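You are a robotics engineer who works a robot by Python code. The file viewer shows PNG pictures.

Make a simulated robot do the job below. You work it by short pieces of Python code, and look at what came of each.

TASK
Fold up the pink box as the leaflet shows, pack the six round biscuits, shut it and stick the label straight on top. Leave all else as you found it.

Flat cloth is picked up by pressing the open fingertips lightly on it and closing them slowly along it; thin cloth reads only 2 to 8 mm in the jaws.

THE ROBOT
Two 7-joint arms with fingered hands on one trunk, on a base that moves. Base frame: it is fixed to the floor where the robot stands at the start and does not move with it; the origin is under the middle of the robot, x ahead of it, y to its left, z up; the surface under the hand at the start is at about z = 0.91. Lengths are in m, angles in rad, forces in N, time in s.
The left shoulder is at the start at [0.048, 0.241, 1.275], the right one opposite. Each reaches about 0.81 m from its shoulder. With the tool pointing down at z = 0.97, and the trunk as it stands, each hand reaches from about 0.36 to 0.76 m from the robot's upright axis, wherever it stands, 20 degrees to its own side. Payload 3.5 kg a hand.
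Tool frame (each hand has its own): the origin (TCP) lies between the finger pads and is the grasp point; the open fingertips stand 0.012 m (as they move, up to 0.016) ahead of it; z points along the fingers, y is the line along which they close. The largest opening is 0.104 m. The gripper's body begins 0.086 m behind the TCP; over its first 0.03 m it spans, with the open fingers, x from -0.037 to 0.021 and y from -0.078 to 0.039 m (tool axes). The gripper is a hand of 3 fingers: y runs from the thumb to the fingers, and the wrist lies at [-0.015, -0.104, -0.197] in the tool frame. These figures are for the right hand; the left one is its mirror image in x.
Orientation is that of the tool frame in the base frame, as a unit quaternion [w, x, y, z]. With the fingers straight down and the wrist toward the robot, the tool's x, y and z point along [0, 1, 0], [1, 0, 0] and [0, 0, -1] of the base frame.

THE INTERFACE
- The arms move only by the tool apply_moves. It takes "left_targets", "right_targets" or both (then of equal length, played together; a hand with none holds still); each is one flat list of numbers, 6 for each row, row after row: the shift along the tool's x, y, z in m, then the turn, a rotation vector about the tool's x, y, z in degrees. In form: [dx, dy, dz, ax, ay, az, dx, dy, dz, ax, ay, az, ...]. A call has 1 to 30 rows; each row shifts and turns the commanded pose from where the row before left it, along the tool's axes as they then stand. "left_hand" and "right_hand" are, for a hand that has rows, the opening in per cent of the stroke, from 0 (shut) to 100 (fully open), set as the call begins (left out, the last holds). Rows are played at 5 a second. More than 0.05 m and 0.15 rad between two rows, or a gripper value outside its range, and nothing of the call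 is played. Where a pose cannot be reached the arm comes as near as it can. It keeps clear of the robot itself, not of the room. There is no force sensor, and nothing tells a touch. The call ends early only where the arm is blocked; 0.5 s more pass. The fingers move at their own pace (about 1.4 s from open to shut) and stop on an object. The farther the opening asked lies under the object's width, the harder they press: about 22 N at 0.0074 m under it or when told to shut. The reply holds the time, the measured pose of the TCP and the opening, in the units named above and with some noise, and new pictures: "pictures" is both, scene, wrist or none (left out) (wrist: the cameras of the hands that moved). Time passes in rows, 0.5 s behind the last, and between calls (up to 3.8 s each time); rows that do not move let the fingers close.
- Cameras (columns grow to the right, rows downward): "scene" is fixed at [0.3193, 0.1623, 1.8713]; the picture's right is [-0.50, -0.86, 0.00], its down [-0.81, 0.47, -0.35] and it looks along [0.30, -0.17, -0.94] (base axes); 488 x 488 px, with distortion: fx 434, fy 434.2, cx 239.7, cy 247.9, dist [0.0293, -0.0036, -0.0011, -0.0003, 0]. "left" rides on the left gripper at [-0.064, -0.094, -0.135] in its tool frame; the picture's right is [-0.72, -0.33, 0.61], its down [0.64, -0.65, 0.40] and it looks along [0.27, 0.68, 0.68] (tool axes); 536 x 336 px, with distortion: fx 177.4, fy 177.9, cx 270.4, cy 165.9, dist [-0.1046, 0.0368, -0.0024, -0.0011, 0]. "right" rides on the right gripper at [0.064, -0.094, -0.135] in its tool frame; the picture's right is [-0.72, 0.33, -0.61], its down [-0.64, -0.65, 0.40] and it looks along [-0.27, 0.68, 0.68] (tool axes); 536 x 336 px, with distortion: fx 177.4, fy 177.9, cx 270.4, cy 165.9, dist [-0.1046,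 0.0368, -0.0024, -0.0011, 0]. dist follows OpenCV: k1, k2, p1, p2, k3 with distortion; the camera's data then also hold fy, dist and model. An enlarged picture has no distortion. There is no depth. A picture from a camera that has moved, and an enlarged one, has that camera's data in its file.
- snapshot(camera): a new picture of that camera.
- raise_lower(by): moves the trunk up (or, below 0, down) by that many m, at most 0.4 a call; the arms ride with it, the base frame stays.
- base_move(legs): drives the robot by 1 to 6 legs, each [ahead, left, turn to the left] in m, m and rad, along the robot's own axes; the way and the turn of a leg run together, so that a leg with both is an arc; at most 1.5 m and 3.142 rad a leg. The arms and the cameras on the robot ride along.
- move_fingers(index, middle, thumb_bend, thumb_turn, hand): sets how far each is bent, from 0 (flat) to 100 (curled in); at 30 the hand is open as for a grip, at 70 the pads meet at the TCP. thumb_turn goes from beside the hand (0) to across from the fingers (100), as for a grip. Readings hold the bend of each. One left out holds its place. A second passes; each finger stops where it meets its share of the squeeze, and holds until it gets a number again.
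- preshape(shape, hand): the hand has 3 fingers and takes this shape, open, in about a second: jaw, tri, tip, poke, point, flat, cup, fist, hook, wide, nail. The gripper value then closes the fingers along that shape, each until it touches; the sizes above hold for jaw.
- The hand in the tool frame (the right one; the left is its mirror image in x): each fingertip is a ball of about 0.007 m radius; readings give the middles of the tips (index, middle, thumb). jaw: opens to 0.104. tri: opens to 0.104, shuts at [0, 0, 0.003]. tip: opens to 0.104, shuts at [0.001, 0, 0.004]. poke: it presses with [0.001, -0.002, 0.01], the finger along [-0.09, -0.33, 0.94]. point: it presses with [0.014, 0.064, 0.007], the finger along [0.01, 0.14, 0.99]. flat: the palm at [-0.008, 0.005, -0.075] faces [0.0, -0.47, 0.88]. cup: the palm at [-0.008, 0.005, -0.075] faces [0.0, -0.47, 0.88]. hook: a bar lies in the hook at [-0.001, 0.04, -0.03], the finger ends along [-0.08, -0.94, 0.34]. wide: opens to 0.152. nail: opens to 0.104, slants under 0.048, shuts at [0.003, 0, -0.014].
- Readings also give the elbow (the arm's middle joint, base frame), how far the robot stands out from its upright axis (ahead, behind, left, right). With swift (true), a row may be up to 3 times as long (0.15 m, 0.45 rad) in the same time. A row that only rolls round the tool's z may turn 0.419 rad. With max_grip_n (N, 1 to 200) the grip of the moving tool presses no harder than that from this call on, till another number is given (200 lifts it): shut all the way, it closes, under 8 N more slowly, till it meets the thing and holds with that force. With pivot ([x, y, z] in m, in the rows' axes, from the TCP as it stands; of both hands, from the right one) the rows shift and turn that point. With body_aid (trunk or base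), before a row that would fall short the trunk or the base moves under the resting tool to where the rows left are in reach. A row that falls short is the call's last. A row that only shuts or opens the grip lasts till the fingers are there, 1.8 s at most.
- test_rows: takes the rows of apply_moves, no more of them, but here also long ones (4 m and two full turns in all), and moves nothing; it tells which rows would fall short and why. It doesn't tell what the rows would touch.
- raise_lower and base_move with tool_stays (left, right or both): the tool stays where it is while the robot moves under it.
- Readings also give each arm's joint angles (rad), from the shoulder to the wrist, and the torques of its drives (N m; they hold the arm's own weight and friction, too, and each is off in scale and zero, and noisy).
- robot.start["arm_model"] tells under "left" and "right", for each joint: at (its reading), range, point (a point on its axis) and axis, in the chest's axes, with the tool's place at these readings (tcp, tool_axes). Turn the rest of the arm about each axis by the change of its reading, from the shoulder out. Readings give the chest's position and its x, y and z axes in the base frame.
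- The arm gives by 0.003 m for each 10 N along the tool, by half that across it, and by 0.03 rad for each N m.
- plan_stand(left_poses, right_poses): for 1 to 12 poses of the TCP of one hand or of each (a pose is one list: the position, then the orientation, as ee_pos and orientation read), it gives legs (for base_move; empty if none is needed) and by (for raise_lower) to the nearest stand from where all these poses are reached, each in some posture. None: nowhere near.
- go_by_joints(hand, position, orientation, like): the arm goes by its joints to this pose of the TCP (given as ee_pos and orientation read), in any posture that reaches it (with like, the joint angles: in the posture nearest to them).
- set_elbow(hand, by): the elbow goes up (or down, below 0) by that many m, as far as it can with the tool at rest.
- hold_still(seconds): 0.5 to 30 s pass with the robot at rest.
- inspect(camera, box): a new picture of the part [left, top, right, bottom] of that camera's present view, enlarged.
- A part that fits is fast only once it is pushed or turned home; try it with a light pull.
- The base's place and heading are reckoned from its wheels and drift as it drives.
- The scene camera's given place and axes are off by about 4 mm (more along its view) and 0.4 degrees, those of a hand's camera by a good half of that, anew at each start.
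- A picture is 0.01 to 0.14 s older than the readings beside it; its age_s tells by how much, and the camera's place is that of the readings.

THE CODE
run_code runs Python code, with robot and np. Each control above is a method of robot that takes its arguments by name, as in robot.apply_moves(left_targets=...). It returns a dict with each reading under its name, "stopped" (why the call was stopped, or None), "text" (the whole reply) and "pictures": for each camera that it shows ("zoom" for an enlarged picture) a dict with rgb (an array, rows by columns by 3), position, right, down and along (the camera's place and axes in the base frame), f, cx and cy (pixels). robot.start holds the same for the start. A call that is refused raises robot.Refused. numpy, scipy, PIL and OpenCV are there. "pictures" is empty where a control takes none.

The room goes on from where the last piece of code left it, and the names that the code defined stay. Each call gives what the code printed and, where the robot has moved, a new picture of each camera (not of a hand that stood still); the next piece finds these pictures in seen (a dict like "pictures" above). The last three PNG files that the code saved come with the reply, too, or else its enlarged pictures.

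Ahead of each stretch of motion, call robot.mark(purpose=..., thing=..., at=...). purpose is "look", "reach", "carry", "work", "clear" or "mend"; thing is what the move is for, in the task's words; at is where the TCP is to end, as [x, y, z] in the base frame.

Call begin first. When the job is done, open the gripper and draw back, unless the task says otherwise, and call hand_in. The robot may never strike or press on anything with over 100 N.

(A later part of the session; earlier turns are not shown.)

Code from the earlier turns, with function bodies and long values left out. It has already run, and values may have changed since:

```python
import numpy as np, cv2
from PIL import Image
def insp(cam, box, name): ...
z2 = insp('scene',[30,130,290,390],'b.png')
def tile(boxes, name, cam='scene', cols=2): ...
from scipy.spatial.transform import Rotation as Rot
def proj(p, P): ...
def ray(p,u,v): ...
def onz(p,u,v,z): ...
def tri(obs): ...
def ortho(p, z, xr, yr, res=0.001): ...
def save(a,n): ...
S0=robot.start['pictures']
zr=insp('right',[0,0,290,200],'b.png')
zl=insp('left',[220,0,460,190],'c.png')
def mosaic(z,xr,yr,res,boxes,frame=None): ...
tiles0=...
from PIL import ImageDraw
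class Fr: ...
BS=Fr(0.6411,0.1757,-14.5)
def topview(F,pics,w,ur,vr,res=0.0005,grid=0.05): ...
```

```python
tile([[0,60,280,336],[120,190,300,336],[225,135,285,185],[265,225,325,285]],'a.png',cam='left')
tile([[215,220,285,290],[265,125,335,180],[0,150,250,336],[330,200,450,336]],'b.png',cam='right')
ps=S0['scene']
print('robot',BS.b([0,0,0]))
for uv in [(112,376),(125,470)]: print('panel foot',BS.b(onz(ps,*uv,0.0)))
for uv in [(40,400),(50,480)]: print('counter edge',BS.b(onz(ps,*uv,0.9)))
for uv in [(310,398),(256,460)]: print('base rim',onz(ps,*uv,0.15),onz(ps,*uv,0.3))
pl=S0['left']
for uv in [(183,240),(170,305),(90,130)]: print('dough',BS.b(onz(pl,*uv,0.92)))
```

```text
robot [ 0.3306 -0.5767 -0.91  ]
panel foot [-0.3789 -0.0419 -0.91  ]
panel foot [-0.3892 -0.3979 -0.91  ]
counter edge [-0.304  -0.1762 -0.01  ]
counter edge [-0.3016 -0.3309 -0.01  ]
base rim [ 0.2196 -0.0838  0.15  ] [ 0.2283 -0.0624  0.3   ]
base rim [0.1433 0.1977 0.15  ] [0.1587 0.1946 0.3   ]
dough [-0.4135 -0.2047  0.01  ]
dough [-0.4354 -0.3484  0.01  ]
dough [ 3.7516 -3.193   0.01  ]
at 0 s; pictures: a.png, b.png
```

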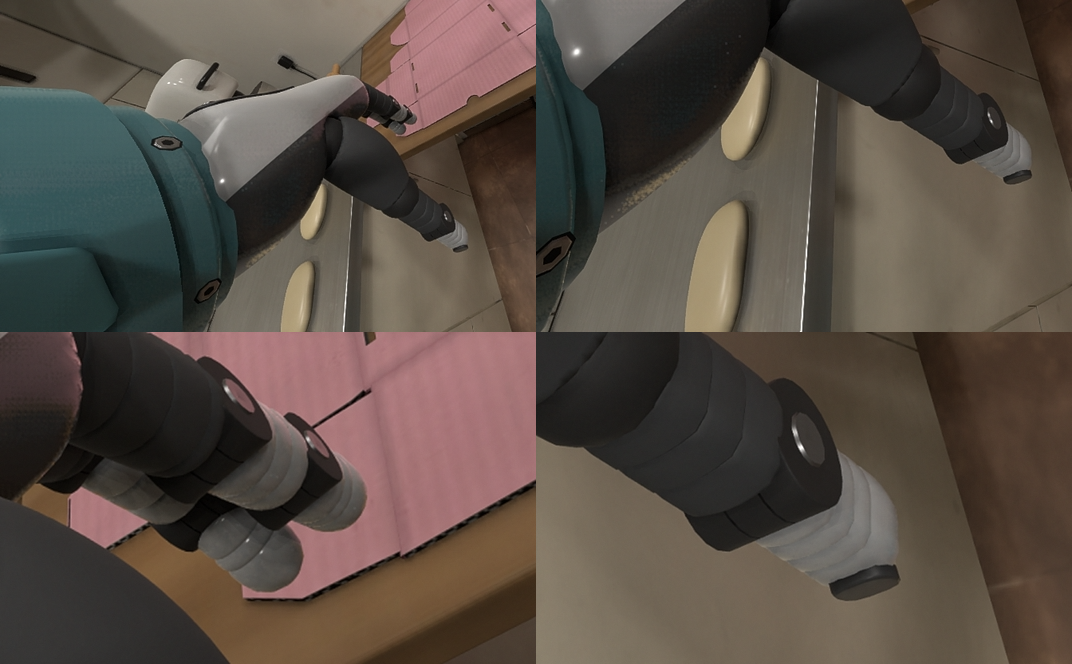

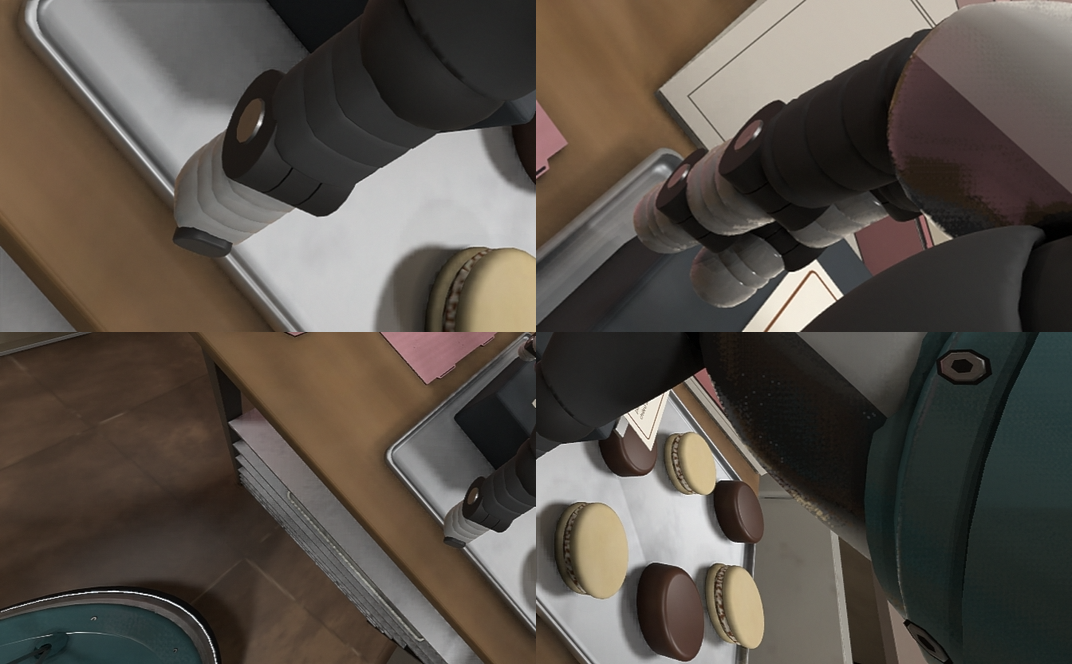

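```python
from scipy.optimize import least_squares
AM=robot.start['arm_model']
def fk(h,q):
    m=AM[h]; R=np.eye(3); t=np.zeros(3); pts=[]
    for i in range(7):
        p=np.array(m['point'][i]); a=np.array(m['axis'][i]); a=a/np.linalg.norm(a)
        pts.append(R@p+t)
        Ri=Rot.from_rotvec(a*(q[i]-m['at'][i])).as_matrix()
        t=t+R@(p-Ri@p); R=R@Ri
    T=np.array(m['tool_axes']).T
    return R@np.array(m['tcp'])+t, R@T, np.array(pts)
def q2R(q): return Rot.from_quat([q[1],q[2],q[3],q[0]]).as_matrix()
def R2q(R):
    q=Rot.from_matrix(R).as_quat(); return [float(q[3]),float(q[0]),float(q[1]),float(q[2])]
R0b=np.array([[-1,0,0],[0,1,0],[0,0,-1.]])  # tool axes (columns) in box frame, natural pose
def ori(yaw=0,pitch=0,roll=0):
    # yaw: ccw from above; pitch>0: fingers tilt toward tool +y; roll>0: fingers tilt toward tool +x
    return Rot.from_euler('z',yaw,degrees=True).as_matrix()@R0b@Rot.from_euler('x',-pitch,degrees=True).as_matrix()@Rot.from_euler('y',roll,degrees=True).as_matrix()
def ik(h,P,R,cp,cR,q0=None):
    m=AM[h]; lo,hi=np.array(m['range']).T
    Pc=cR.T@(P-cp); Rc=cR.T@R; mid=(lo+hi)/2
    q0=np.array(m['at']) if q0 is None else np.array(q0)
    def f(q):
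        p,Rr,_=fk(h,q)
        return np.r_[(p-Pc)*100,Rot.from_matrix(Rc.T@Rr).as_rotvec()*20,0.05*((q-mid)/(hi-lo)*2)**3,0.02*(q-q0)]
    s=least_squares(f,np.clip(q0,lo+1e-3,hi-1e-3),bounds=(lo,hi))
    p,Rr,pts=fk(h,s.x)
    return s.x,np.linalg.norm(p-Pc),np.min(np.minimum(s.x-lo,hi-s.x)),pts@cR.T+cp
cR0=np.array(robot.start['chest axes']).T; cp0=np.array(robot.start['chest position'])
p,R,_=fk('right',robot.start['right_joint angles']); print(cR0@p+cp0,cR0@R)
tests=[('right',(30,-90,15),ori(0,10)),('right',(30,10,50),ori(0,0)),('right',(125,240,10),ori(0,0)),('right',(125,240,10),ori(0,-10)),('right',(125,-20,160),ori(0,0)),
('left',(-75,-10,10),ori(-90,25)),('left',(-215,0,10),ori(-90,10)),('left',(-60,0,140),ori(-90,0)),('left',(-100,0,30),ori(-90,0)),
('right',(100,0,30),ori(90,0)),('right',(0,30,20),ori(0,0)),('right',(620,55,20),ori(0,0)),('right',(440,20,75),ori(90,60)),('right',(20,-50,85),ori(0,60))]
for su,sv,dz in [(0.05,-0.5,0),(0.05,-0.5,0.1),(0.05,-0.46,0.1),(0.05,-0.46,0.18)]:
    print(su,sv,dz)
    Rz=Rot.from_euler('z',90,degrees=True).as_matrix()
    cR=Rz@cR0; cp=np.array([su,sv,-0.91+dz])+Rz@cp0
    for h,P,R in tests:
        q,e,mg,pts=ik(h,np.array(P)/1000,R,cp,cR)
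        print('  ',h,P,'err %.3f margin %.2f'%(e,mg),np.round(q,2),'elbow',np.round(pts[3],2))
```

```text
[ 0.4616 -0.0992  1.026 ] [[ 0.0004  1.     -0.0011]
 [ 1.     -0.0004 -0.0005]
 [-0.0005 -0.0011 -1.    ]]
0.05 -0.5 0
   right (30, -90, 15) err 0.000 margin 0.38 [ 0.4   0.03 -1.01  1.94 -0.4  -1.63  0.93] elbow [ 0.28 -0.34  0.08]
   right (30, 10, 50) err 0.000 margin 0.40 [ 0.95  0.08 -1.1   1.58  0.24 -1.61  1.1 ] elbow [ 0.29 -0.21  0.18]
   right (125, 240, 10) err 0.029 margin 0.16 [ 1.28 -0.18 -0.64  0.2   0.25 -0.67  0.47] elbow [ 0.22 -0.17  0.28]
   right (125, 240, 10) err 0.043 margin 0.16 [ 1.31 -0.17 -0.63  0.2   0.35 -0.78  0.4 ] elbow [ 0.22 -0.17  0.29]
   right (125, -20, 160) err 0.000 margin 0.30 [ 1.35  0.48 -1.26  2.    0.75 -1.71  1.33] elbow [ 0.41 -0.18  0.29]
   left (-75, -10, 10) err 0.000 margin 0.52 [ 0.65  0.34 -0.32  1.2   1.52 -1.49 -1.4 ] elbow [-0.28 -0.27  0.14]
   left (-215, 0, 10) err 0.000 margin 0.40 [ 0.78  0.57 -0.4   1.09  1.51 -1.6  -1.48] elbow [-0.34 -0.26  0.18]
   left (-60, 0, 140) err 0.000 margin 0.43 [ 1.09  0.45 -0.73  1.47  1.45 -1.57 -0.8 ] elbow [-0.3  -0.2   0.23]
   left (-100, 0, 30) err 0.000 margin 0.50 [ 0.85  0.45 -0.63  1.36  1.33 -1.5  -1.07] elbow [-0.31 -0.24  0.18]
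   right (100, 0, 30) err 0.000 margin 0.60 [ 0.92  0.27 -0.77  1.31  1.24 -1.41 -0.92] elbow [ 0.35 -0.22  0.18]
   right (0, 30, 20) err 0.000 margin 0.37 [ 0.96 -0.03 -1.13  1.34  0.2  -1.47  1.1 ] elbow [ 0.26 -0.21  0.18]
   right (620, 55, 20) err 0.000 margin 0.84 [ 0.75  0.75 -0.    0.87  0.87 -1.1  -0.52] elbow [ 0.5  -0.29  0.21]
   right (440, 20, 75) err 0.046 margin 0.07 [ 1.04  0.69 -0.69  0.2   2.45 -1.94 -1.99] elbow [ 0.47 -0.24  0.24]
   right (20, -50, 85) err 0.000 margin 0.54 [ 0.4   0.14 -1.3   1.76 -1.31 -1.32  1.46] elbow [ 0.3  -0.35  0.08]
0.05 -0.5 0.1
   right (30, -90, 15) err 0.000 margin 0.49 [ 0.36  0.09 -1.1   1.67 -0.45 -1.35  1.15] elbow [ 0.29 -0.36  0.18]
   right (30, 10, 50) err 0.000 margin 0.43 [ 0.75  0.03 -1.07  1.37  0.04 -1.35  1.06] elbow [ 0.28 -0.25  0.24]
   right (125, 240, 10) err 0.058 margin 0.16 [ 1.11 -0.17 -0.62  0.2   0.09 -0.47  0.58] elbow [ 0.22 -0.19  0.33]
   right (125, 240, 10) err 0.069 margin 0.16 [ 1.14 -0.16 -0.64  0.2   0.25 -0.58  0.47] elbow [ 0.23 -0.18  0.34]
   right (125, -20, 160) err 0.000 margin 0.33 [ 0.84  0.37 -0.99  1.94  0.3  -1.68  1.04] elbow [ 0.38 -0.24  0.27]
   left (-75, -10, 10) err 0.000 margin 0.54 [ 0.69  0.2  -0.22  0.73  1.39 -1.46 -1.79] elbow [-0.24 -0.26  0.24]
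   left (-215, 0, 10) err 0.000 margin 0.47 [ 0.8   0.38 -0.25  0.65  1.27 -1.54 -1.84] elbow [-0.3  -0.25  0.27]
   left (-60, 0, 140) err 0.000 margin 0.52 [ 0.89  0.39 -0.67  1.37  1.29 -1.49 -0.98] elbow [-0.29 -0.23  0.28]
   left (-100, 0, 30) err 0.000 margin 0.61 [ 0.73  0.32 -0.54  1.1   1.18 -1.4  -1.33] elbow [-0.27 -0.26  0.25]
   right (100, 0, 30) err 0.000 margin 0.57 [ 0.8   0.16 -0.71  1.04  1.14 -1.28 -1.17] elbow [ 0.32 -0.24  0.25]
   right (0, 30, 20) err 0.000 margin 0.31 [ 0.83 -0.09 -1.14  1.06  0.06 -1.19  1.12] elbow [ 0.24 -0.24  0.26]
   right (620, 55, 20) err 0.001 margin 0.17 [ 0.98  0.61  0.21  0.2   0.76 -0.78 -1.  ] elbow [ 0.47 -0.24  0.34]
   right (440, 20, 75) err 0.066 margin 0.16 [ 0.88  0.62 -0.36  0.2   2.11 -1.83 -2.14] elbow [ 0.46 -0.25  0.31]
   right (20, -50, 85) err 0.000 margin 0.49 [ 0.41  0.09 -1.4   1.37 -1.4  -1.35  1.82] elbow [ 0.29 -0.35  0.18]
0.05 -0.46 0.1
   right (30, -90, 15) err 0.000 margin 0.50 [ 0.24  0.1  -1.11  1.77 -0.54 -1.39  1.13] elbow [ 0.3  -0.35  0.17]
   right (30, 10, 50) err 0.000 margin 0.46 [ 0.65  0.06 -1.06  1.54 -0.03 -1.45  1.07] elbow [ 0.28 -0.24  0.22]
   right (125, 240, 10) err 0.030 margin 0.16 [ 1.11 -0.18 -0.66  0.2   0.13 -0.53  0.58] elbow [ 0.22 -0.15  0.33]
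   right (125, 240, 10) err 0.043 margin 0.16 [ 1.14 -0.17 -0.72  0.2   0.33 -0.65  0.47] elbow [ 0.22 -0.14  0.34]
   right (125, -20, 160) err 0.000 margin 0.25 [ 0.83  0.42 -1.07  2.08  0.3  -1.75  1.15] elbow [ 0.39 -0.21  0.27]
   left (-75, -10, 10) err 0.000 margin 0.57 [ 0.5   0.28 -0.26  1.06  1.45 -1.43 -1.66] elbow [-0.27 -0.27  0.21]
   left (-215, 0, 10) err 0.000 margin 0.49 [ 0.59  0.5  -0.3   1.01  1.4  -1.51 -1.68] elbow [-0.33 -0.26  0.24]
   left (-60, 0, 140) err 0.000 margin 0.54 [ 0.8   0.47 -0.69  1.59  1.3  -1.47 -0.87] elbow [-0.31 -0.21  0.27]
   left (-100, 0, 30) err 0.000 margin 0.62 [ 0.61  0.42 -0.56  1.35  1.2  -1.39 -1.21] elbow [-0.3  -0.25  0.23]
   right (100, 0, 30) err 0.000 margin 0.66 [ 0.69  0.26 -0.75  1.3   1.13 -1.27 -1.04] elbow [ 0.35 -0.22  0.24]
   right (0, 30, 20) err 0.000 margin 0.36 [ 0.73 -0.04 -1.14  1.27 -0.02 -1.3   1.14] elbow [ 0.25 -0.22  0.23]
   right (620, 55, 20) err 0.000 margin 0.75 [ 0.57  0.68  0.1   0.78  0.93 -0.92 -0.69] elbow [ 0.48 -0.28  0.27]
   right (440, 20, 75) err 0.055 margin 0.11 [ 0.86  0.67 -0.65  0.2   2.39 -1.89 -2.19] elbow [ 0.46 -0.22  0.3 ]
   right (20, -50, 85) err 0.000 margin 0.51 [ 0.31  0.11 -1.41  1.45 -1.48 -1.39  1.78] elbow [ 0.3  -0.34  0.17]
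0.05 -0.46 0.18
   right (30, -90, 15) err 0.000 margin 0.49 [ 0.26  0.09 -1.17  1.47 -0.59 -1.19  1.35] elbow [ 0.29 -0.35  0.25]
   right (30, 10, 50) err 0.000 margin 0.42 [ 0.59  0.02 -1.1   1.28 -0.12 -1.2   1.14] elbow [ 0.27 -0.25  0.29]
   right (125, 240, 10) err 0.065 margin 0.16 [ 0.97 -0.17 -0.56  0.2  -0.12 -0.37  0.7 ] elbow [ 0.22 -0.17  0.38]
   right (125, 240, 10) err 0.075 margin 0.16 [ 1.   -0.18 -0.39  0.2  -0.05 -0.48  0.49] elbow [ 0.23 -0.16  0.39]
   right (125, -20, 160) err 0.000 margin 0.45 [ 0.46  0.29 -0.85  1.94 -0.01 -1.56  0.89] elbow [ 0.36 -0.28  0.28]
   left (-75, -10, 10) err 0.000 margin 0.27 [ 0.74  0.11  0.02  0.31  1.18 -1.4  -2.16] elbow [-0.22 -0.21  0.33]
   left (-215, 0, 10) err 0.000 margin 0.31 [ 0.78  0.3  -0.06  0.34  1.08 -1.43 -2.13] elbow [-0.28 -0.2   0.34]
   left (-60, 0, 140) err 0.000 margin 0.62 [ 0.66  0.39 -0.64  1.43  1.19 -1.39 -1.06] elbow [-0.29 -0.24  0.32]
   left (-100, 0, 30) err 0.000 margin 0.68 [ 0.58  0.28 -0.49  1.03  1.12 -1.28 -1.47] elbow [-0.26 -0.25  0.3 ]
   right (100, 0, 30) err 0.000 margin 0.54 [ 0.65  0.14 -0.69  0.97  1.09 -1.14 -1.3 ] elbow [ 0.31 -0.23  0.3 ]
   right (0, 30, 20) err 0.000 margin 0.27 [ 0.69 -0.13 -1.18  0.92 -0.1  -1.02  1.23] elbow [ 0.23 -0.23  0.31]
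   right (620, 55, 20) err 0.010 margin 0.16 [ 0.81  0.56  0.52  0.2   0.7  -0.67 -1.2 ] elbow [ 0.46 -0.23  0.38]
   right (440, 20, 75) err 0.075 margin 0.16 [ 0.74  0.6  -0.26  0.2   1.99 -1.78 -2.29] elbow [ 0.45 -0.23  0.36]
   right (20, -50, 85) err 0.000 margin 0.38 [ 0.34 -0.02 -1.49  0.99 -1.5  -1.43  2.12] elbow [ 0.26 -0.33  0.25]
at 0 s; pictures: none, as the robot has not moved
```

```python
tests=[('left',(-50,-135,12),ori(0,12)),('left',(-50,-135,12),ori(-20,12)),('left',(-50,-20,55),ori(0,0)),('left',(-125,245,12),ori(0,-5)),('left',(-125,195,12),ori(0,-5)),
('right',(70,0,10),ori(90,20)),('right',(70,-50,10),ori(90,20)),('right',(70,0,10),ori(60,20)),('right',(620,55,20),ori(0,0))]
for su,sv,dz in [(0.05,-0.5,0.06),(0.05,-0.48,0.06),(0.05,-0.48,0.0)]:
    print(su,sv,dz)
    cR=Rz@cR0; cp=np.array([su,sv,-0.91+dz])+Rz@cp0
    for h,P,R in tests:
        q,e,mg,pts=ik(h,np.array(P)/1000,R,cp,cR)
        print('  ',h,P,'err %.3f margin %.2f'%(e,mg),np.round(q,2),'elbow',np.round(pts[3],2))
for hgt in (0.0,):
    a=topview(BS,[S0['scene']],hgt,(-0.5,-0.2),(-0.5,0.1),res=0.001)
    b=topview(BS,[S0['left']],hgt,(-0.5,-0.2),(-0.5,0.1),res=0.001)
    save(np.hstack([a,b]),'a.png')
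# test with the robot's own planner: poses as they would be relative to a robot standing at the chosen place
def rel(su,sv,P,R):
    P=np.array(P)/1000
    Mi=Rz.T
    return list(map(float,Mi@(P-np.array([su,sv,-0.91]))))+R2q(Mi@R)
for P,R in [((-50,-135,12),ori(0,12)),((-125,195,12),ori(0,-5))]:
    print(robot.plan_stand(left_poses=[rel(0.05,-0.495,P,R)])['text'])
```

```text
0.05 -0.5 0.06
   left (-50, -135, 12) err 0.000 margin 0.35 [-0.05  0.31 -0.74  2.17 -0.47 -1.26  0.83] elbow [-0.26 -0.47  0.13]
   left (-50, -135, 12) err 0.000 margin 0.32 [-0.05  0.44 -0.64  2.2  -0.1  -1.04  0.49] elbow [-0.3  -0.47  0.14]
   left (-50, -20, 55) err 0.000 margin 0.49 [ 0.49  0.27 -0.71  1.87  0.05 -1.52  0.74] elbow [-0.25 -0.31  0.16]
   left (-125, 245, 12) err 0.042 margin 0.16 [ 1.2  -0.04 -0.36  0.2   0.19 -0.61  0.2 ] elbow [-0.17 -0.17  0.32]
   left (-125, 195, 12) err 0.011 margin 0.16 [ 1.2  -0.04 -0.49  0.2   0.32 -0.71  0.2 ] elbow [-0.16 -0.17  0.32]
   right (70, 0, 10) err 0.000 margin 0.51 [ 0.72  0.11 -0.47  0.97  1.34 -1.28 -1.44] elbow [ 0.31 -0.25  0.2 ]
   right (70, -50, 10) err 0.000 margin 0.61 [ 0.55  0.21 -0.52  1.29  1.33 -1.25 -1.29] elbow [ 0.34 -0.29  0.17]
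   right (70, 0, 10) err 0.000 margin 0.68 [ 0.49  0.28 -0.62  1.46  1.04 -0.8  -0.71] elbow [ 0.36 -0.31  0.16]
   right (620, 55, 20) err 0.000 margin 0.60 [ 0.79  0.68  0.02  0.63  0.88 -0.95 -0.69] elbow [ 0.48 -0.28  0.27]
0.05 -0.48 0.06
   left (-50, -135, 12) err 0.000 margin 0.30 [-0.11  0.32 -0.76  2.21 -0.52 -1.26  0.84] elbow [-0.27 -0.47  0.13]
   left (-50, -135, 12) err 0.000 margin 0.27 [-0.11  0.46 -0.65  2.24 -0.15 -1.03  0.52] elbow [-0.31 -0.46  0.15]
   left (-50, -20, 55) err 0.000 margin 0.45 [ 0.44  0.27 -0.7   1.94  0.01 -1.55  0.74] elbow [-0.25 -0.31  0.16]
   left (-125, 245, 12) err 0.029 margin 0.16 [ 1.19 -0.05 -0.34  0.2   0.18 -0.65  0.19] elbow [-0.17 -0.15  0.32]
   left (-125, 195, 12) err 0.000 margin 0.31 [ 1.14 -0.   -0.54  0.35  0.35 -0.82  0.24] elbow [-0.17 -0.16  0.3 ]
   right (70, 0, 10) err 0.000 margin 0.56 [ 0.65  0.15 -0.49  1.11  1.34 -1.27 -1.37] elbow [ 0.32 -0.25  0.19]
   right (70, -50, 10) err 0.000 margin 0.64 [ 0.49  0.24 -0.53  1.4   1.32 -1.24 -1.24] elbow [ 0.35 -0.29  0.16]
   right (70, 0, 10) err 0.000 margin 0.73 [ 0.45  0.33 -0.66  1.55  1.   -0.78 -0.64] elbow [ 0.37 -0.31  0.16]
   right (620, 55, 20) err 0.000 margin 0.78 [ 0.65  0.71  0.06  0.82  0.9  -0.99 -0.61] elbow [ 0.49 -0.29  0.25]
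0.05 -0.48 0.0
   left (-50, -135, 12) err 0.000 margin 0.13 [-0.08  0.25 -0.73  2.38 -0.48 -1.45  0.68] elbow [-0.25 -0.46  0.07]
   left (-50, -135, 12) err 0.000 margin 0.09 [-0.03  0.46 -0.64  2.42 -0.08 -1.26  0.49] elbow [-0.31 -0.44  0.09]
   left (-50, -20, 55) err 0.000 margin 0.28 [ 0.63  0.35 -0.8   2.05  0.18 -1.73  0.87] elbow [-0.28 -0.26  0.13]
   left (-125, 245, 12) err 0.016 margin 0.16 [ 1.3  -0.06 -0.22  0.2   0.11 -0.79  0.15] elbow [-0.17 -0.14  0.29]
   left (-125, 195, 12) err 0.000 margin 0.51 [ 1.09  0.11 -0.59  0.73  0.37 -1.1   0.33] elbow [-0.21 -0.16  0.23]
   right (70, 0, 10) err 0.000 margin 0.62 [ 0.68  0.22 -0.53  1.31  1.37 -1.32 -1.17] elbow [ 0.34 -0.24  0.13]
   right (70, -50, 10) err 0.000 margin 0.70 [ 0.55  0.3  -0.55  1.57  1.34 -1.28 -1.05] elbow [ 0.37 -0.28  0.12]
   right (70, 0, 10) err 0.000 margin 0.77 [ 0.51  0.37 -0.65  1.72  0.95 -0.9  -0.45] elbow [ 0.38 -0.29  0.11]
   right (620, 55, 20) err 0.000 margin 0.88 [ 0.63  0.79  0.05  1.01  0.9  -1.13 -0.46] elbow [ 0.51 -0.3   0.2 ]
legs: []
by: 0.0
legs: [[0.075, 0.0, 0.0]]
by: -0.1
at 0 s; pictures: scene, a.png
```

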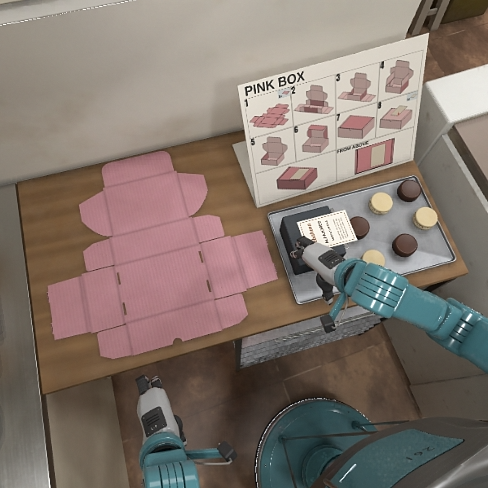

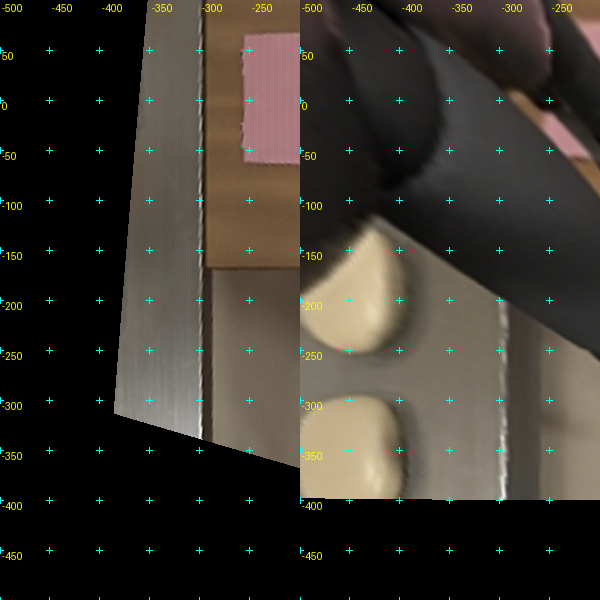

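```python
for uv in [(240,366),(300,345),(380,322)]: print('stack foot',BS.b(onz(ps,*uv,0.0)), BS.b(onz(ps,*uv,0.2)))
ST={}
def upd(r):
    global ST
    ST=r; return r
upd(robot.start)
tgt=BS.w([0.05,-0.475,0])[:2]-np.array([0.0013,0]); th=np.radians(-14.5)-0.003
a=0.003+th/2
leg=np.array([[np.cos(a),np.sin(a)],[-np.sin(a),np.cos(a)]])@tgt/np.sinc(th/2/np.pi)
print(leg,th)
robot.mark(purpose='reach',thing='pink box',at=[float(x) for x in BS.w([0.07,0.0,0.05])])
r=upd(robot.raise_lower(by=0.05)); print(r['stopped'],r['chest position'],r['chest axes'])
r=upd(robot.base_move(legs=[[float(leg[0]),float(leg[1]),float(th)]])); print(r['text'])
print(BS.b(list(r['robot x, y, heading'][:2])+[0]))
```

```text
stack foot [ 0.14   -0.1482 -0.91  ] [ 0.1351 -0.1653 -0.71  ]
stack foot [ 0.4083 -0.1345 -0.91  ] [ 0.3747 -0.1531 -0.71  ]
stack foot [ 0.771  -0.1349 -0.91  ] [ 0.6986 -0.1534 -0.71  ]
[0.1358 0.2659] -0.2560727415391778
None [0.0184, -0.0007, 1.326] [[0.9987, 0.0, -0.0519], [0.0, 1.0, 0.0001], [0.0519, -0.0001, 0.9987]]
clock: 3.7
left_ee_pos: [0.6109, 0.4137, 1.0816]
left_orientation: [0.0, 0.794, 0.608, 0.0]
left_grip_width: 0.1037
left_shape: jaw
left_bend: [30.0, 30.0, 30.0, 97.0]
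left_fingertips: [[-0.0058, 0.0577, 0.0022], [0.0113, 0.0588, 0.0041], [0.0008, -0.0592, 0.0024]]
left_joint angles: [0.257, 0.639, -0.086, 2.464, 0.546, -1.845, 0.555]
left_joint torques: [6.14, 3.81, 3.85, 1.23, -0.32, 0.71, 0.18]
left_elbow: [0.3933, 0.6276, 1.0911]
right_ee_pos: [0.5922, 0.0366, 1.0756]
right_orientation: [0.0, 0.793, 0.609, 0.0]
right_grip_width: 0.1036
right_shape: jaw
right_bend: [30.0, 30.0, 30.0, 97.0]
right_fingertips: [[0.006, 0.0579, 0.0029], [-0.0112, 0.0593, 0.0039], [0.0001, -0.0588, 0.0018]]
right_joint angles: [0.564, 0.049, -0.496, 2.063, -0.021, -1.923, 0.489]
right_joint torques: [12.1, -1.89, 1.47, 3.55, -0.15, 0.32, 0.08]
right_elbow: [0.3085, -0.0358, 1.0748]
trunk travel left (down, up): [-0.42, 0.334]
robot x, y, heading: [0.1736, 0.2506, -0.266]
stands out: [0.539, 0.24, 0.491, 0.308]
chest position: [0.1899, 0.247, 1.3275]
chest axes: [[0.9644, -0.2595, -0.0518], [0.2598, 0.9657, -0.0002], [0.05, -0.0132, 0.9987]]
[ 0.0445 -0.4714 -0.91  ]
at 4 s; pictures: scene, right, left
```

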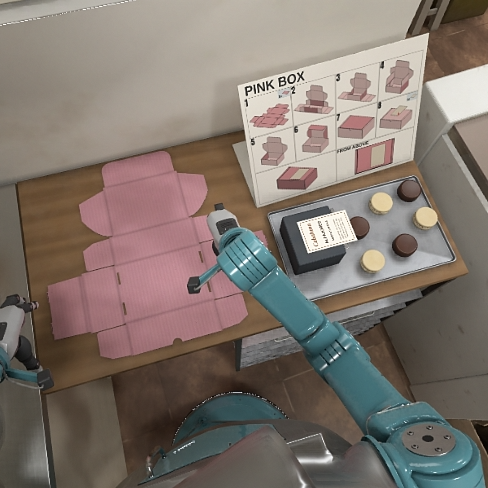

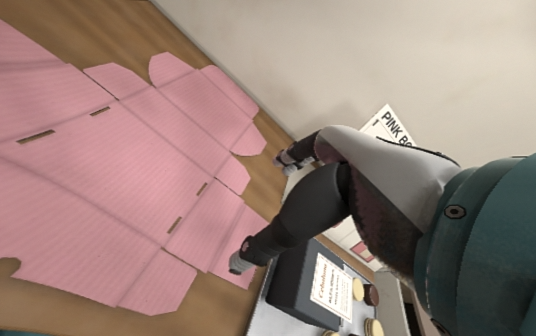

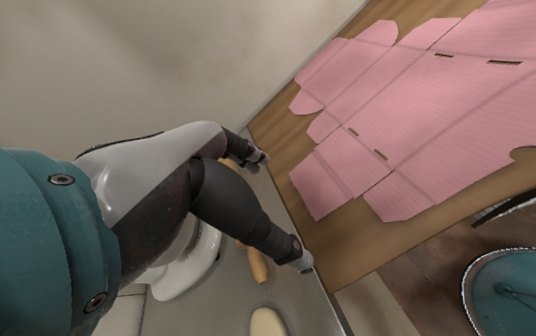

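```python
def Z(cam,box): return robot.inspect(camera=cam,box=[int(b) for b in box])['pictures']['zoom']
wr1=[Z('right',[0,0,320,336])]+[Z('right',[x,y,x+160,y+100]) for x in (0,130) for y in (30,110,190,236)]
wl1=[Z('left',[270,0,536,240])]+[Z('left',[x,y,x+160,y+100]) for x in (270,376) for y in (0,70,140)]
tilesT=[Z('scene',[x,y,x+100,y+100]) for x in (270,360) for y in (160,220)]
lab0=Z('scene',[275,195,365,285])
save(topview(BS,wr1,0.002,(-0.3,0.3),(-0.2,0.4)),'a.png')
save(topview(BS,wl1,0.002,(-0.3,0.3),(-0.2,0.4)),'b.png')
save(lab0['rgb'],'c.png')
```

```text
at 4 s; pictures: a.png, b.png, c.png
```

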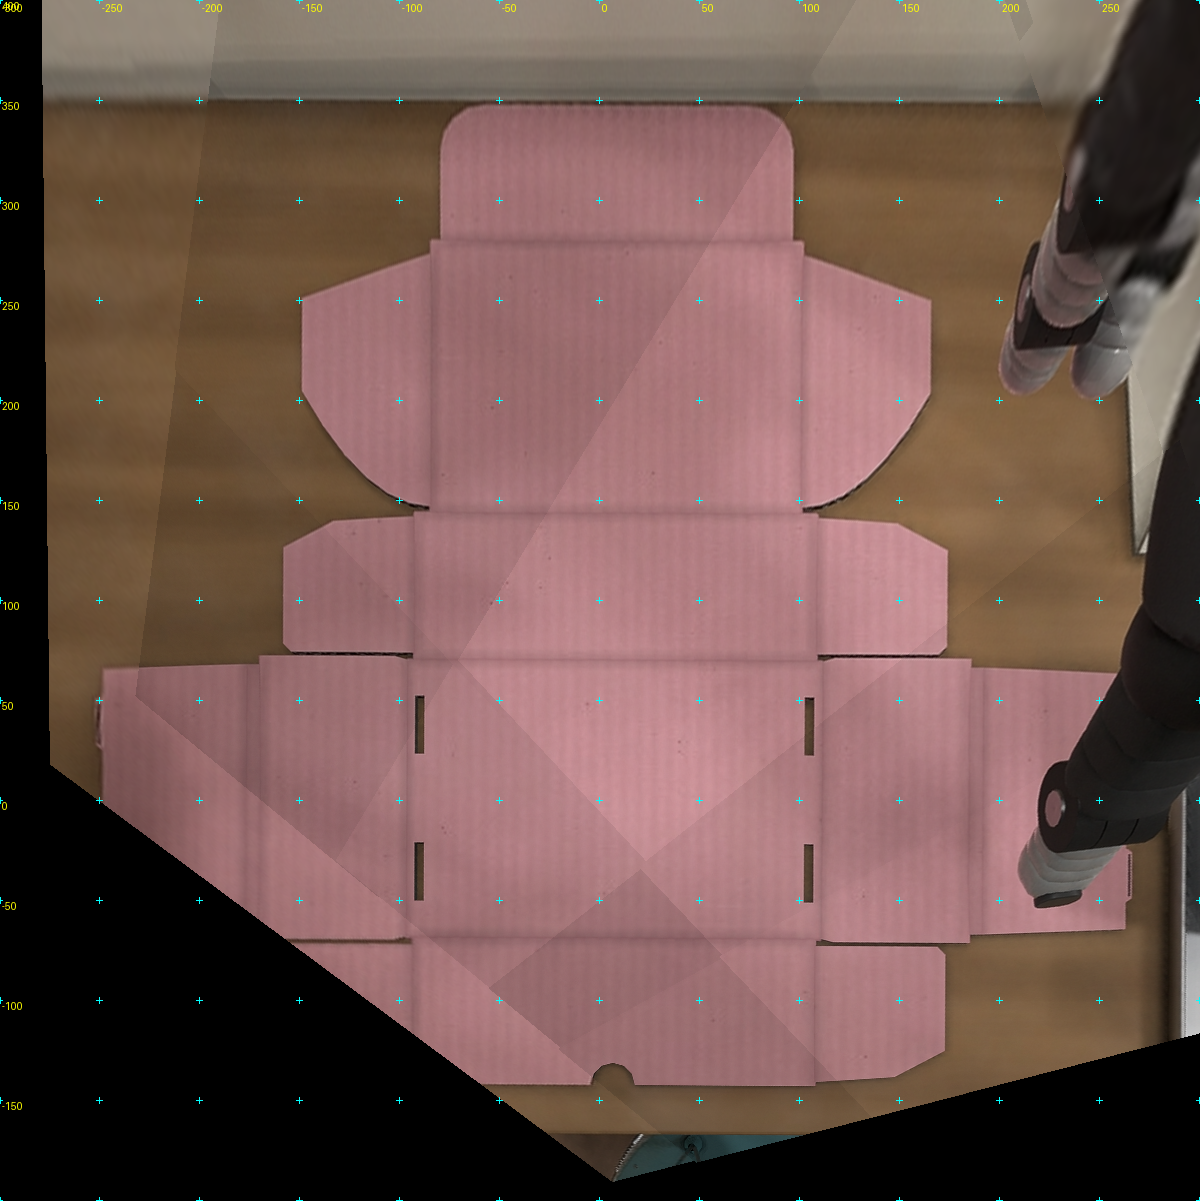

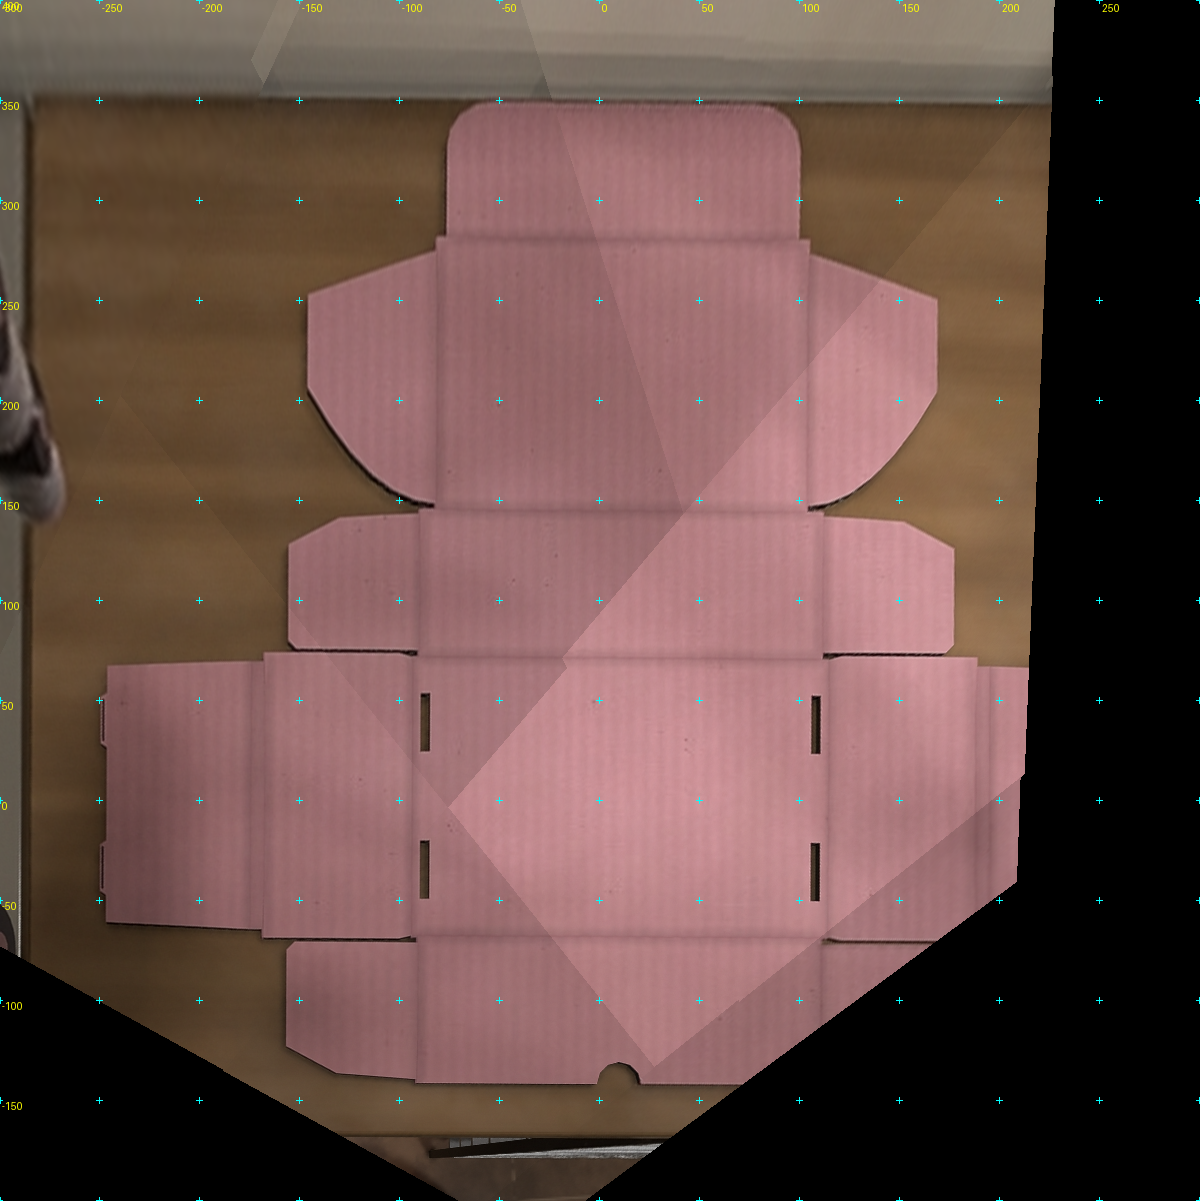

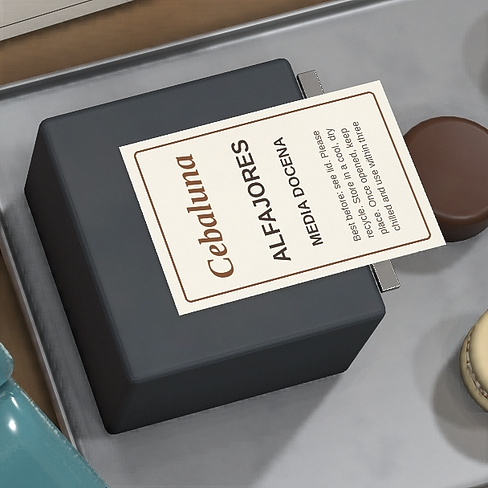

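```python
def pink(im):
    im=im.astype(np.float32); 
    return np.clip(((im[...,2]+1)/(im[...,1]+1)-0.72)/0.28,0,1)*np.clip((im[...,0]-40)/50,0,1)
RES=0.0005; UR=(-0.3,0.3); VR=(-0.2,0.4)
T0=pink(topview(BS,tiles0,0.002,UR,VR,grid=0))
pts=[(-97,36.5),(-97,-36.5),(97,36.5),(97,-36.5),(0,-135),(-165,-124),(165,-124),(-165,124),(165,124),(-156,247),(156,247),(-92,275),(92,275),(-254,63),(254,63),(-254,-63),(254,-63),(-170,-72),(170,-72),(-170,72),(170,72),(-82,337),(82,337)]
def match(pics,off=(0,0)):
    raw=topview(BS,pics,0.002,UR,VR,grid=0); I=pink(raw); out=[]
    for (u,v) in pts:
        x=int(round((u/1000-UR[0])/RES)); y=int(round((VR[1]-v/1000)/RES)); h=40; s=26
        t=T0[y-h:y+h,x-h:x+h]; xo=x+off[0]; yo=y+off[1]
        W=I[yo-h-s:yo+h+s,xo-h-s:xo+h+s]
        if W.shape!=(2*h+2*s,)*2: continue
        c=cv2.matchTemplate(W,t,cv2.TM_CCOEFF_NORMED); j,i=np.unravel_index(c.argmax(),c.shape)
        if c.max()<0.88 or not(0<i<2*s and 0<j<2*s): continue
        di=0.5*(c[j,i-1]-c[j,i+1])/(c[j,i-1]-2*c[j,i]+c[j,i+1]); dj=0.5*(c[j-1,i]-c[j+1,i])/(c[j-1,i]-2*c[j,i]+c[j+1,i])
        du=(i+di-s+off[0])*RES; dv=-(j+dj-s+off[1])*RES
        out.append(((u/1000,v/1000),BS.w([u/1000+du,v/1000+dv,0.002]),(round(du*1000,1),round(dv*1000,1))))
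    return out
views=[('right',0,[S0['right'],zr],(16,-8)),('left',0,[S0['left'],zl],(16,-8)),('right',1,wr1,(16,-2)),('left',1,wl1,(20,-2))]
OB=[]
for cam,k,pics,off in views:
    m=match(pics,off); OB.append((cam,k,pics[0],m)); print(cam,k,[(tuple(int(1000*a) for a in x[0]),x[2]) for x in m])
```

```text
right 0 [((97, 36), (np.float64(7.7), np.float64(2.0))), ((97, -36), (np.float64(7.5), np.float64(1.6))), ((0, -135), (np.float64(6.9), np.float64(1.0))), ((165, -124), (np.float64(8.0), np.float64(0.7))), ((165, 124), (np.float64(8.8), np.float64(3.8))), ((-156, 247), (np.float64(5.8), np.float64(4.9))), ((156, 247), (np.float64(8.6), np.float64(6.0))), ((-92, 275), (np.float64(6.4), np.float64(5.1))), ((92, 275), (np.float64(8.3), np.float64(5.9))), ((254, 63), (np.float64(9.6), np.float64(3.3))), ((254, -63), (np.float64(9.3), np.float64(1.0))), ((170, -72), (np.float64(8.5), np.float64(1.0))), ((170, 72), (np.float64(8.8), np.float64(3.1)))]
left 0 [((-97, 36), (np.float64(7.0), np.float64(4.2))), ((-97, -36), (np.float64(6.7), np.float64(3.3))), ((97, 36), (np.float64(9.6), np.float64(3.0))), ((97, -36), (np.float64(9.3), np.float64(2.2))), ((0, -135), (np.float64(7.4), np.float64(1.5))), ((165, -124), (np.float64(10.0), np.float64(0.9))), ((-165, 124), (np.float64(5.9), np.float64(7.5))), ((165, 124), (np.float64(11.2), np.float64(5.2))), ((-156, 247), (np.float64(6.8), np.float64(9.3))), ((156, 247), (np.float64(11.6), np.float64(7.3))), ((-92, 275), (np.float64(8.0), np.float64(9.3))), ((92, 275), (np.float64(11.0), np.float64(7.3))), ((254, 63), (np.float64(12.1), np.float64(3.6))), ((254, -63), (np.float64(11.6), np.float64(0.8))), ((170, -72), (np.float64(10.3), np.float64(1.1))), ((-170, 72), (np.float64(5.8), np.float64(6.1))), ((170, 72), (np.float64(11.0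), np.float64(3.6)))]
right 1 [((-97, 36), (np.float64(6.9), np.float64(1.3))), ((-97, -36), (np.float64(6.6), np.float64(0.7))), ((97, 36), (np.float64(7.9), np.float64(0.6))), ((97, -36), (np.float64(7.5), np.float64(-0.0))), ((0, -135), (np.float64(6.3), np.float64(-0.1))), ((165, -124), (np.float64(7.5), np.float64(-0.9))), ((-165, 124), (np.float64(7.0), np.float64(2.0))), ((165, 124), (np.float64(9.2), np.float64(1.6))), ((-156, 247), (np.float64(7.5), np.float64(3.2))), ((156, 247), (np.float64(9.9), np.float64(3.1))), ((-92, 275), (np.float64(8.0), np.float64(3.2))), ((92, 275), (np.float64(9.4), np.float64(3.3))), ((-254, 63), (np.float64(6.3), np.float64(1.8))), ((254, 63), (np.float64(-0.4), np.float64(1.3))), ((254, -63), (np.float64(8.8), np.float64(-0.9))), ((170, -72), (np.float64(7.8), np.float64(-0.5))), ((-170, 72), (np.float64(7.0), np.float64(1.5))), ((170, 72), (np.float64(8.9), np.float64(0.8))), ((-82, 337), (np.float64(7.6), np.float64(2.3))), ((82, 337), (np.float64(10.1), np.float64(2.9)))]
left 1 [((-97, 36), (np.float64(9.7), np.float64(2.4))), ((-97, -36), (np.float64(9.3), np.float64(1.6))), ((97, 36), (np.float64(11.1), np.float64(1.4))), ((97, -36), (np.float64(10.7), np.float64(0.6))), ((0, -135), (np.float64(9.4), np.float64(0.3))), ((-165, -124), (np.float64(8.5), np.float64(1.0))), ((-165, 124), (np.float64(9.5), np.float64(3.6))), ((165, 124), (np.float64(12.4), np.float64(2.3))), ((-156, 247), (np.float64(10.3), np.float64(5.0))), ((156, 247), (np.float64(13.0), np.float64(3.8))), ((-92, 275), (np.float64(11.0), np.float64(4.9))), ((92, 275), (np.float64(12.5), np.float64(4.0))), ((-254, 63), (np.float64(8.6), np.float64(3.4))), ((-254, -63), (np.float64(8.1), np.float64(2.4))), ((-170, -72), (np.float64(8.5), np.float64(1.7))), ((-170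, 72), (np.float64(9.4), np.float64(3.1))), ((170, 72), (np.float64(12.0), np.float64(1.5))), ((-82, 337), (np.float64(10.9), np.float64(3.9))), ((82, 337), (np.float64(13.6), np.float64(3.6)))]
at 4 s; pictures: none, as the robot has not moved
```

```python
def corr(p,e):
    # e: dpos(3, camera axes), drot(3, camera axes)
    A=np.stack([p['right'],p['down'],p['along']],1); q=dict(p)
    U,_,Vt=np.linalg.svd(A); A=U@Vt
    q['position']=np.array(p['position'])+A@e[:3]; B=A@Rot.from_rotvec(e[3:]).as_matrix()
    q['right'],q['down'],q['along']=B[:,0],B[:,1],B[:,2]; return q
def nd(p):
    q=dict(p); q['dist']=None; q['f']=1.;q['fy']=1.;q['cx']=0;q['cy']=0; return q
sc0=nd(S0['scene'])
def resid(x,verbose=False):
    E={'right':x[0:6],'left':x[6:12],'scene':x[12:18]}
    F=Fr(x[18],x[19],x[20],x[21]); s=x[22]; od=x[23:26]; r=[]
    def model(uv): return F.w(np.c_[np.array(uv)*s,np.zeros(len(uv))])
    for n,(cam,k,p,m) in enumerate(OB):
        m=[a for a in m if a[2][0]>2]
        p=nd(p); W=model([a[0] for a in m]); obs=proj(p,np.array([a[1] for a in m]))
        if k==0: W=(W-F.o)@Rot.from_euler('z',od[2]).as_matrix().T+F.o+np.r_[od[:2],0]
        jit=x[26+6*n:32+6*n]
        r.append(((proj(corr(p,E[cam]+jit),W)-obs)/0.001).ravel())
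        r.append(jit/np.r_[[0.0004]*3,[0.001]*3])
    uv=np.array(pts)/1000; obs=proj(sc0,BS.w(np.c_[uv,np.full(len(uv),0.002)]))
    r.append(((proj(corr(sc0,E['scene']),model(uv))-obs)/0.0003).ravel())
    if verbose: print([round(float(np.sqrt(np.mean(a**2))),2) for a in r])
    r+= [x[0:3]/0.0014,x[3:6]/0.0025,x[6:9]/0.0014,x[9:12]/0.0025,x[12:15]/np.array([.003,.003,.005]),x[15:18]/0.005,od/np.array([.004,.004,.01])]
    return np.concatenate(r)
x0=np.zeros(50); x0[18:23]=[0.64,0.167,-14.5,0.913,1]
sol=least_squares(resid,x0,x_scale=np.r_[np.full(20,.001),.1,.001,.001,np.full(27,.001)]); x=sol.x; resid(x,True)
cov=np.linalg.inv(sol.jac.T@sol.jac); print(x[:26]); print(np.sqrt(np.diag(cov))[:26])
EC={'right':x[0:6].copy(),'left':x[6:12].copy(),'scene':x[12:18].copy()}
def tipsw(h,r=None):
    r=r or ST; return np.array(r[h+'_fingertips'])@q2R(r[h+'_orientation']).T+np.array(r[h+'_ee_pos'])
def drawtips(p,h):
    I=Image.fromarray(p['rgb']); d=ImageDraw.Draw(I)
    for t in tipsw(h):
        u,v=proj(p,t)[0]; rr=0.007*p['f']/((t-p['position'])@p['along']); d.ellipse([u-rr,v-rr,u+rr,v+rr],outline=(0,255,0))
    return np.array(I)
ims=[]
for cam,bs in (('right',[[215,235,275,290],[265,135,325,185]]),('left',[[261,235,321,290],[216,135,276,185]])):
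    ims.append(np.hstack([drawtips(corr(Z(cam,b),EC[cam]),cam) for b in bs]))
save(np.vstack(ims),'a.png')
```

```text
[0.58, 0.77, 0.58, 0.8, 0.8, 0.63, 0.67, 0.75, 0.09]
[ -0.0006  -0.0002  -0.0008   0.0002  -0.0028   0.0013  -0.0002  -0.0004   0.0006  -0.0014   0.001   -0.0003   0.0039  -0.0007   0.0027   0.0002   0.0023
   0.0039   0.638    0.1692 -14.7483   0.9165   0.9927  -0.0025  -0.0019   0.0015]
[0.001  0.001  0.001  0.0012 0.0011 0.0013 0.001  0.0011 0.001  0.0012 0.0011 0.0013 0.0017 0.0014 0.0031 0.001  0.0014 0.0017 0.0012 0.0011 0.0995 0.0017
 0.0044 0.001  0.0009 0.0011]
at 4 s; pictures: a.png
```

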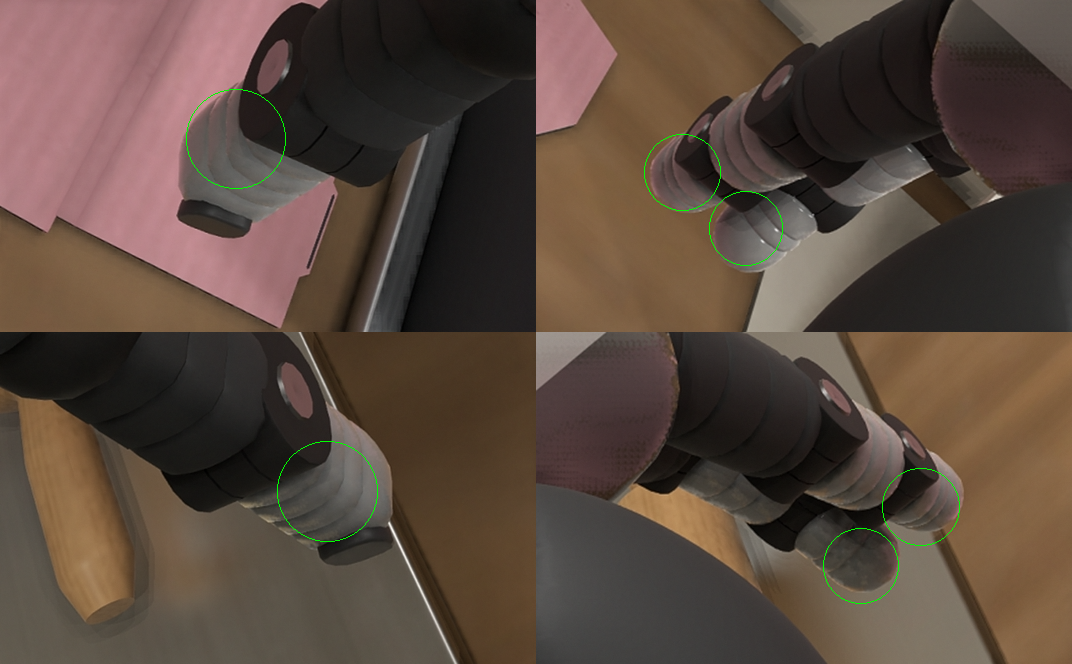

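```python
from scipy.spatial.transform import Slerp
B=Fr(0.638,0.1692,-14.75,0.9145)   # table-fixed frame, origin at the blank's first centre
T=B
CMD={h:(np.array(ST[h+'_ee_pos']),q2R(ST[h+'_orientation'])) for h in ('left','right')}
def meas(h,r=None):
    r=r or ST; return np.array(r[h+'_ee_pos']),q2R(r[h+'_orientation'])
def W(p,R,F=None):
    F=F or B; return (F.w(np.array(p,float)/1000),F.R@R)
def Wt(p,R,tip,F=None):
    # pose that puts the tool point tip (mm, tool frame) at p
    return W(np.array(p,float)-R@np.array(tip,float),R,F)
def dens(start,wps,step,astep):
    out=[]; p0,R0=start
    for wp in wps:
        p1,R1=wp[:2]; st=wp[2] if len(wp)>2 else step
        ang=Rot.from_matrix(R0.T@R1).magnitude()
        n=max(1,int(np.ceil(max(np.linalg.norm(p1-p0)/st,ang/astep)-1e-6)))
        sl=Slerp([0,1],Rot.from_matrix([R0,R1]))
        for i in range(1,n+1): out.append((p0+(p1-p0)*i/n,sl(i/n).as_matrix()))
        p0,R0=p1,R1
    return out
def torows(start,ps):
    rows=[]; p0,R0=start
    for p,R in ps:
        rows+= list(R0.T@(p-p0))+list(np.degrees(Rot.from_matrix(R0.T@R).as_rotvec())); p0,R0=p,R
    return [float(a) for a in rows]
def show(hs=('left','right')):
    for h in hs:
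        p,R=meas(h); pc,Rc=CMD[h]
        print(h,'tcp',np.round(B.b(p)*1000,1),'err',np.round(B.db(p-pc)*1000,1),'rot',np.round(np.degrees(B.db(Rot.from_matrix(R@Rc.T).as_rotvec())),1),'w',ST[h+'_grip_width'],ST[h+'_bend'],'\n   tips',np.round(B.b(tipsw(h))*1000,1).tolist(),'\n   q',ST[h+'_joint angles'],'tq',ST[h+'_joint torques'],'elb',np.round(B.b(ST[h+'_elbow'])*1000))
def go(L=None,R=None,lh=None,rh=None,step=0.04,astep=0.13,test=False,quiet=False,**kw):
    P={}
    if L is not None: P['left']=dens(CMD['left'],L,step,astep)
    if R is not None: P['right']=dens(CMD['right'],R,step,astep)
    n=max(len(v) for v in P.values())
    for h in P: P[h]+= [P[h][-1]]*(n-len(P[h]))
    if test:
        k=max(1,int(np.ceil(n/30))); idx=list(range(n-1,-1,-k))[::-1]
        r=robot.test_rows(**{h+'_targets':torows(CMD[h],[P[h][i] for i in idx]) for h in P}); print(n,'rows:',r['text']); return r
    for i in range(0,n,30):
        a={h+'_targets':torows(CMD[h],P[h][i:i+30]) for h in P}
        if i==0:
            if lh is not None: a['left_hand']=float(lh)
            if rh is not None: a['right_hand']=float(rh)
        r=upd(robot.apply_moves(**a,**kw))
        for h in P: CMD[h]=P[h][i:i+30][-1]
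        if r['stopped']:
            print('STOPPED',r['stopped']); print(r['text'])
            for h in P: CMD[h]=meas(h)
            break
    if not quiet: show(tuple(P))
    return r
def mark(purpose,thing,p,F=None): robot.mark(purpose=purpose,thing=thing,at=[float(a) for a in (F or B).w(np.array(p,float)/1000)])
def ZC(cam,box): return corr(Z(cam,box),EC[cam])
def SN(cam): return corr(robot.snapshot(camera=cam)['pictures'][cam],EC[cam])
def look(cam,p,size=0.06,F=None):
    # enlarged picture around a point given in mm in the box frame
    s=SN(cam); P=(F or B).w(np.array(p,float)/1000); u,v=proj(s,P)[0]; H,Wd=s['rgb'].shape[:2]
    r=max(size*s['f']/np.linalg.norm(P-s['position']),14); a=Wd/H
    l,t,rr,b=u-r*a,v-r,u+r*a,v+r
    l,t,rr,b=max(0,l),max(0,t),min(Wd,rr),min(H,b)
    if rr-l<8 or b-t<8: print(cam,'point not in view',u,v); return s
    return ZC(cam,[l,t,rr,b])
def sheet(ps,name,cols=2):
    ims=[p['rgb'] if isinstance(p,dict) else p for p in ps]; H=max(i.shape[0] for i in ims); Wd=max(i.shape[1] for i in ims)
    out=np.zeros((H*int(np.ceil(len(ims)/cols)),Wd*cols,3),np.uint8)
    for k,i in enumerate(ims): out[k//cols*H:k//cols*H+i.shape[0],k%cols*Wd:k%cols*Wd+i.shape[1]]=i
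    save(out,name)
Lw=[W((-50,-135,35),ori(0,10))]; Rw=[W((55,15,28),ori(80,0))]
go(L=Lw,R=Rw,test=True)
```

```text
11 rows: every row is in reach
left fingertips at the last pose, as now bent (base frame): [[0.574, 0.231, 0.957], [0.579, 0.247, 0.956], [0.464, 0.266, 0.937]]
right fingertips at the last pose, as now bent (base frame): [[0.657, 0.167, 0.94], [0.673, 0.16, 0.939], [0.614, 0.058, 0.941]]
at 4 s; pictures: scene
```

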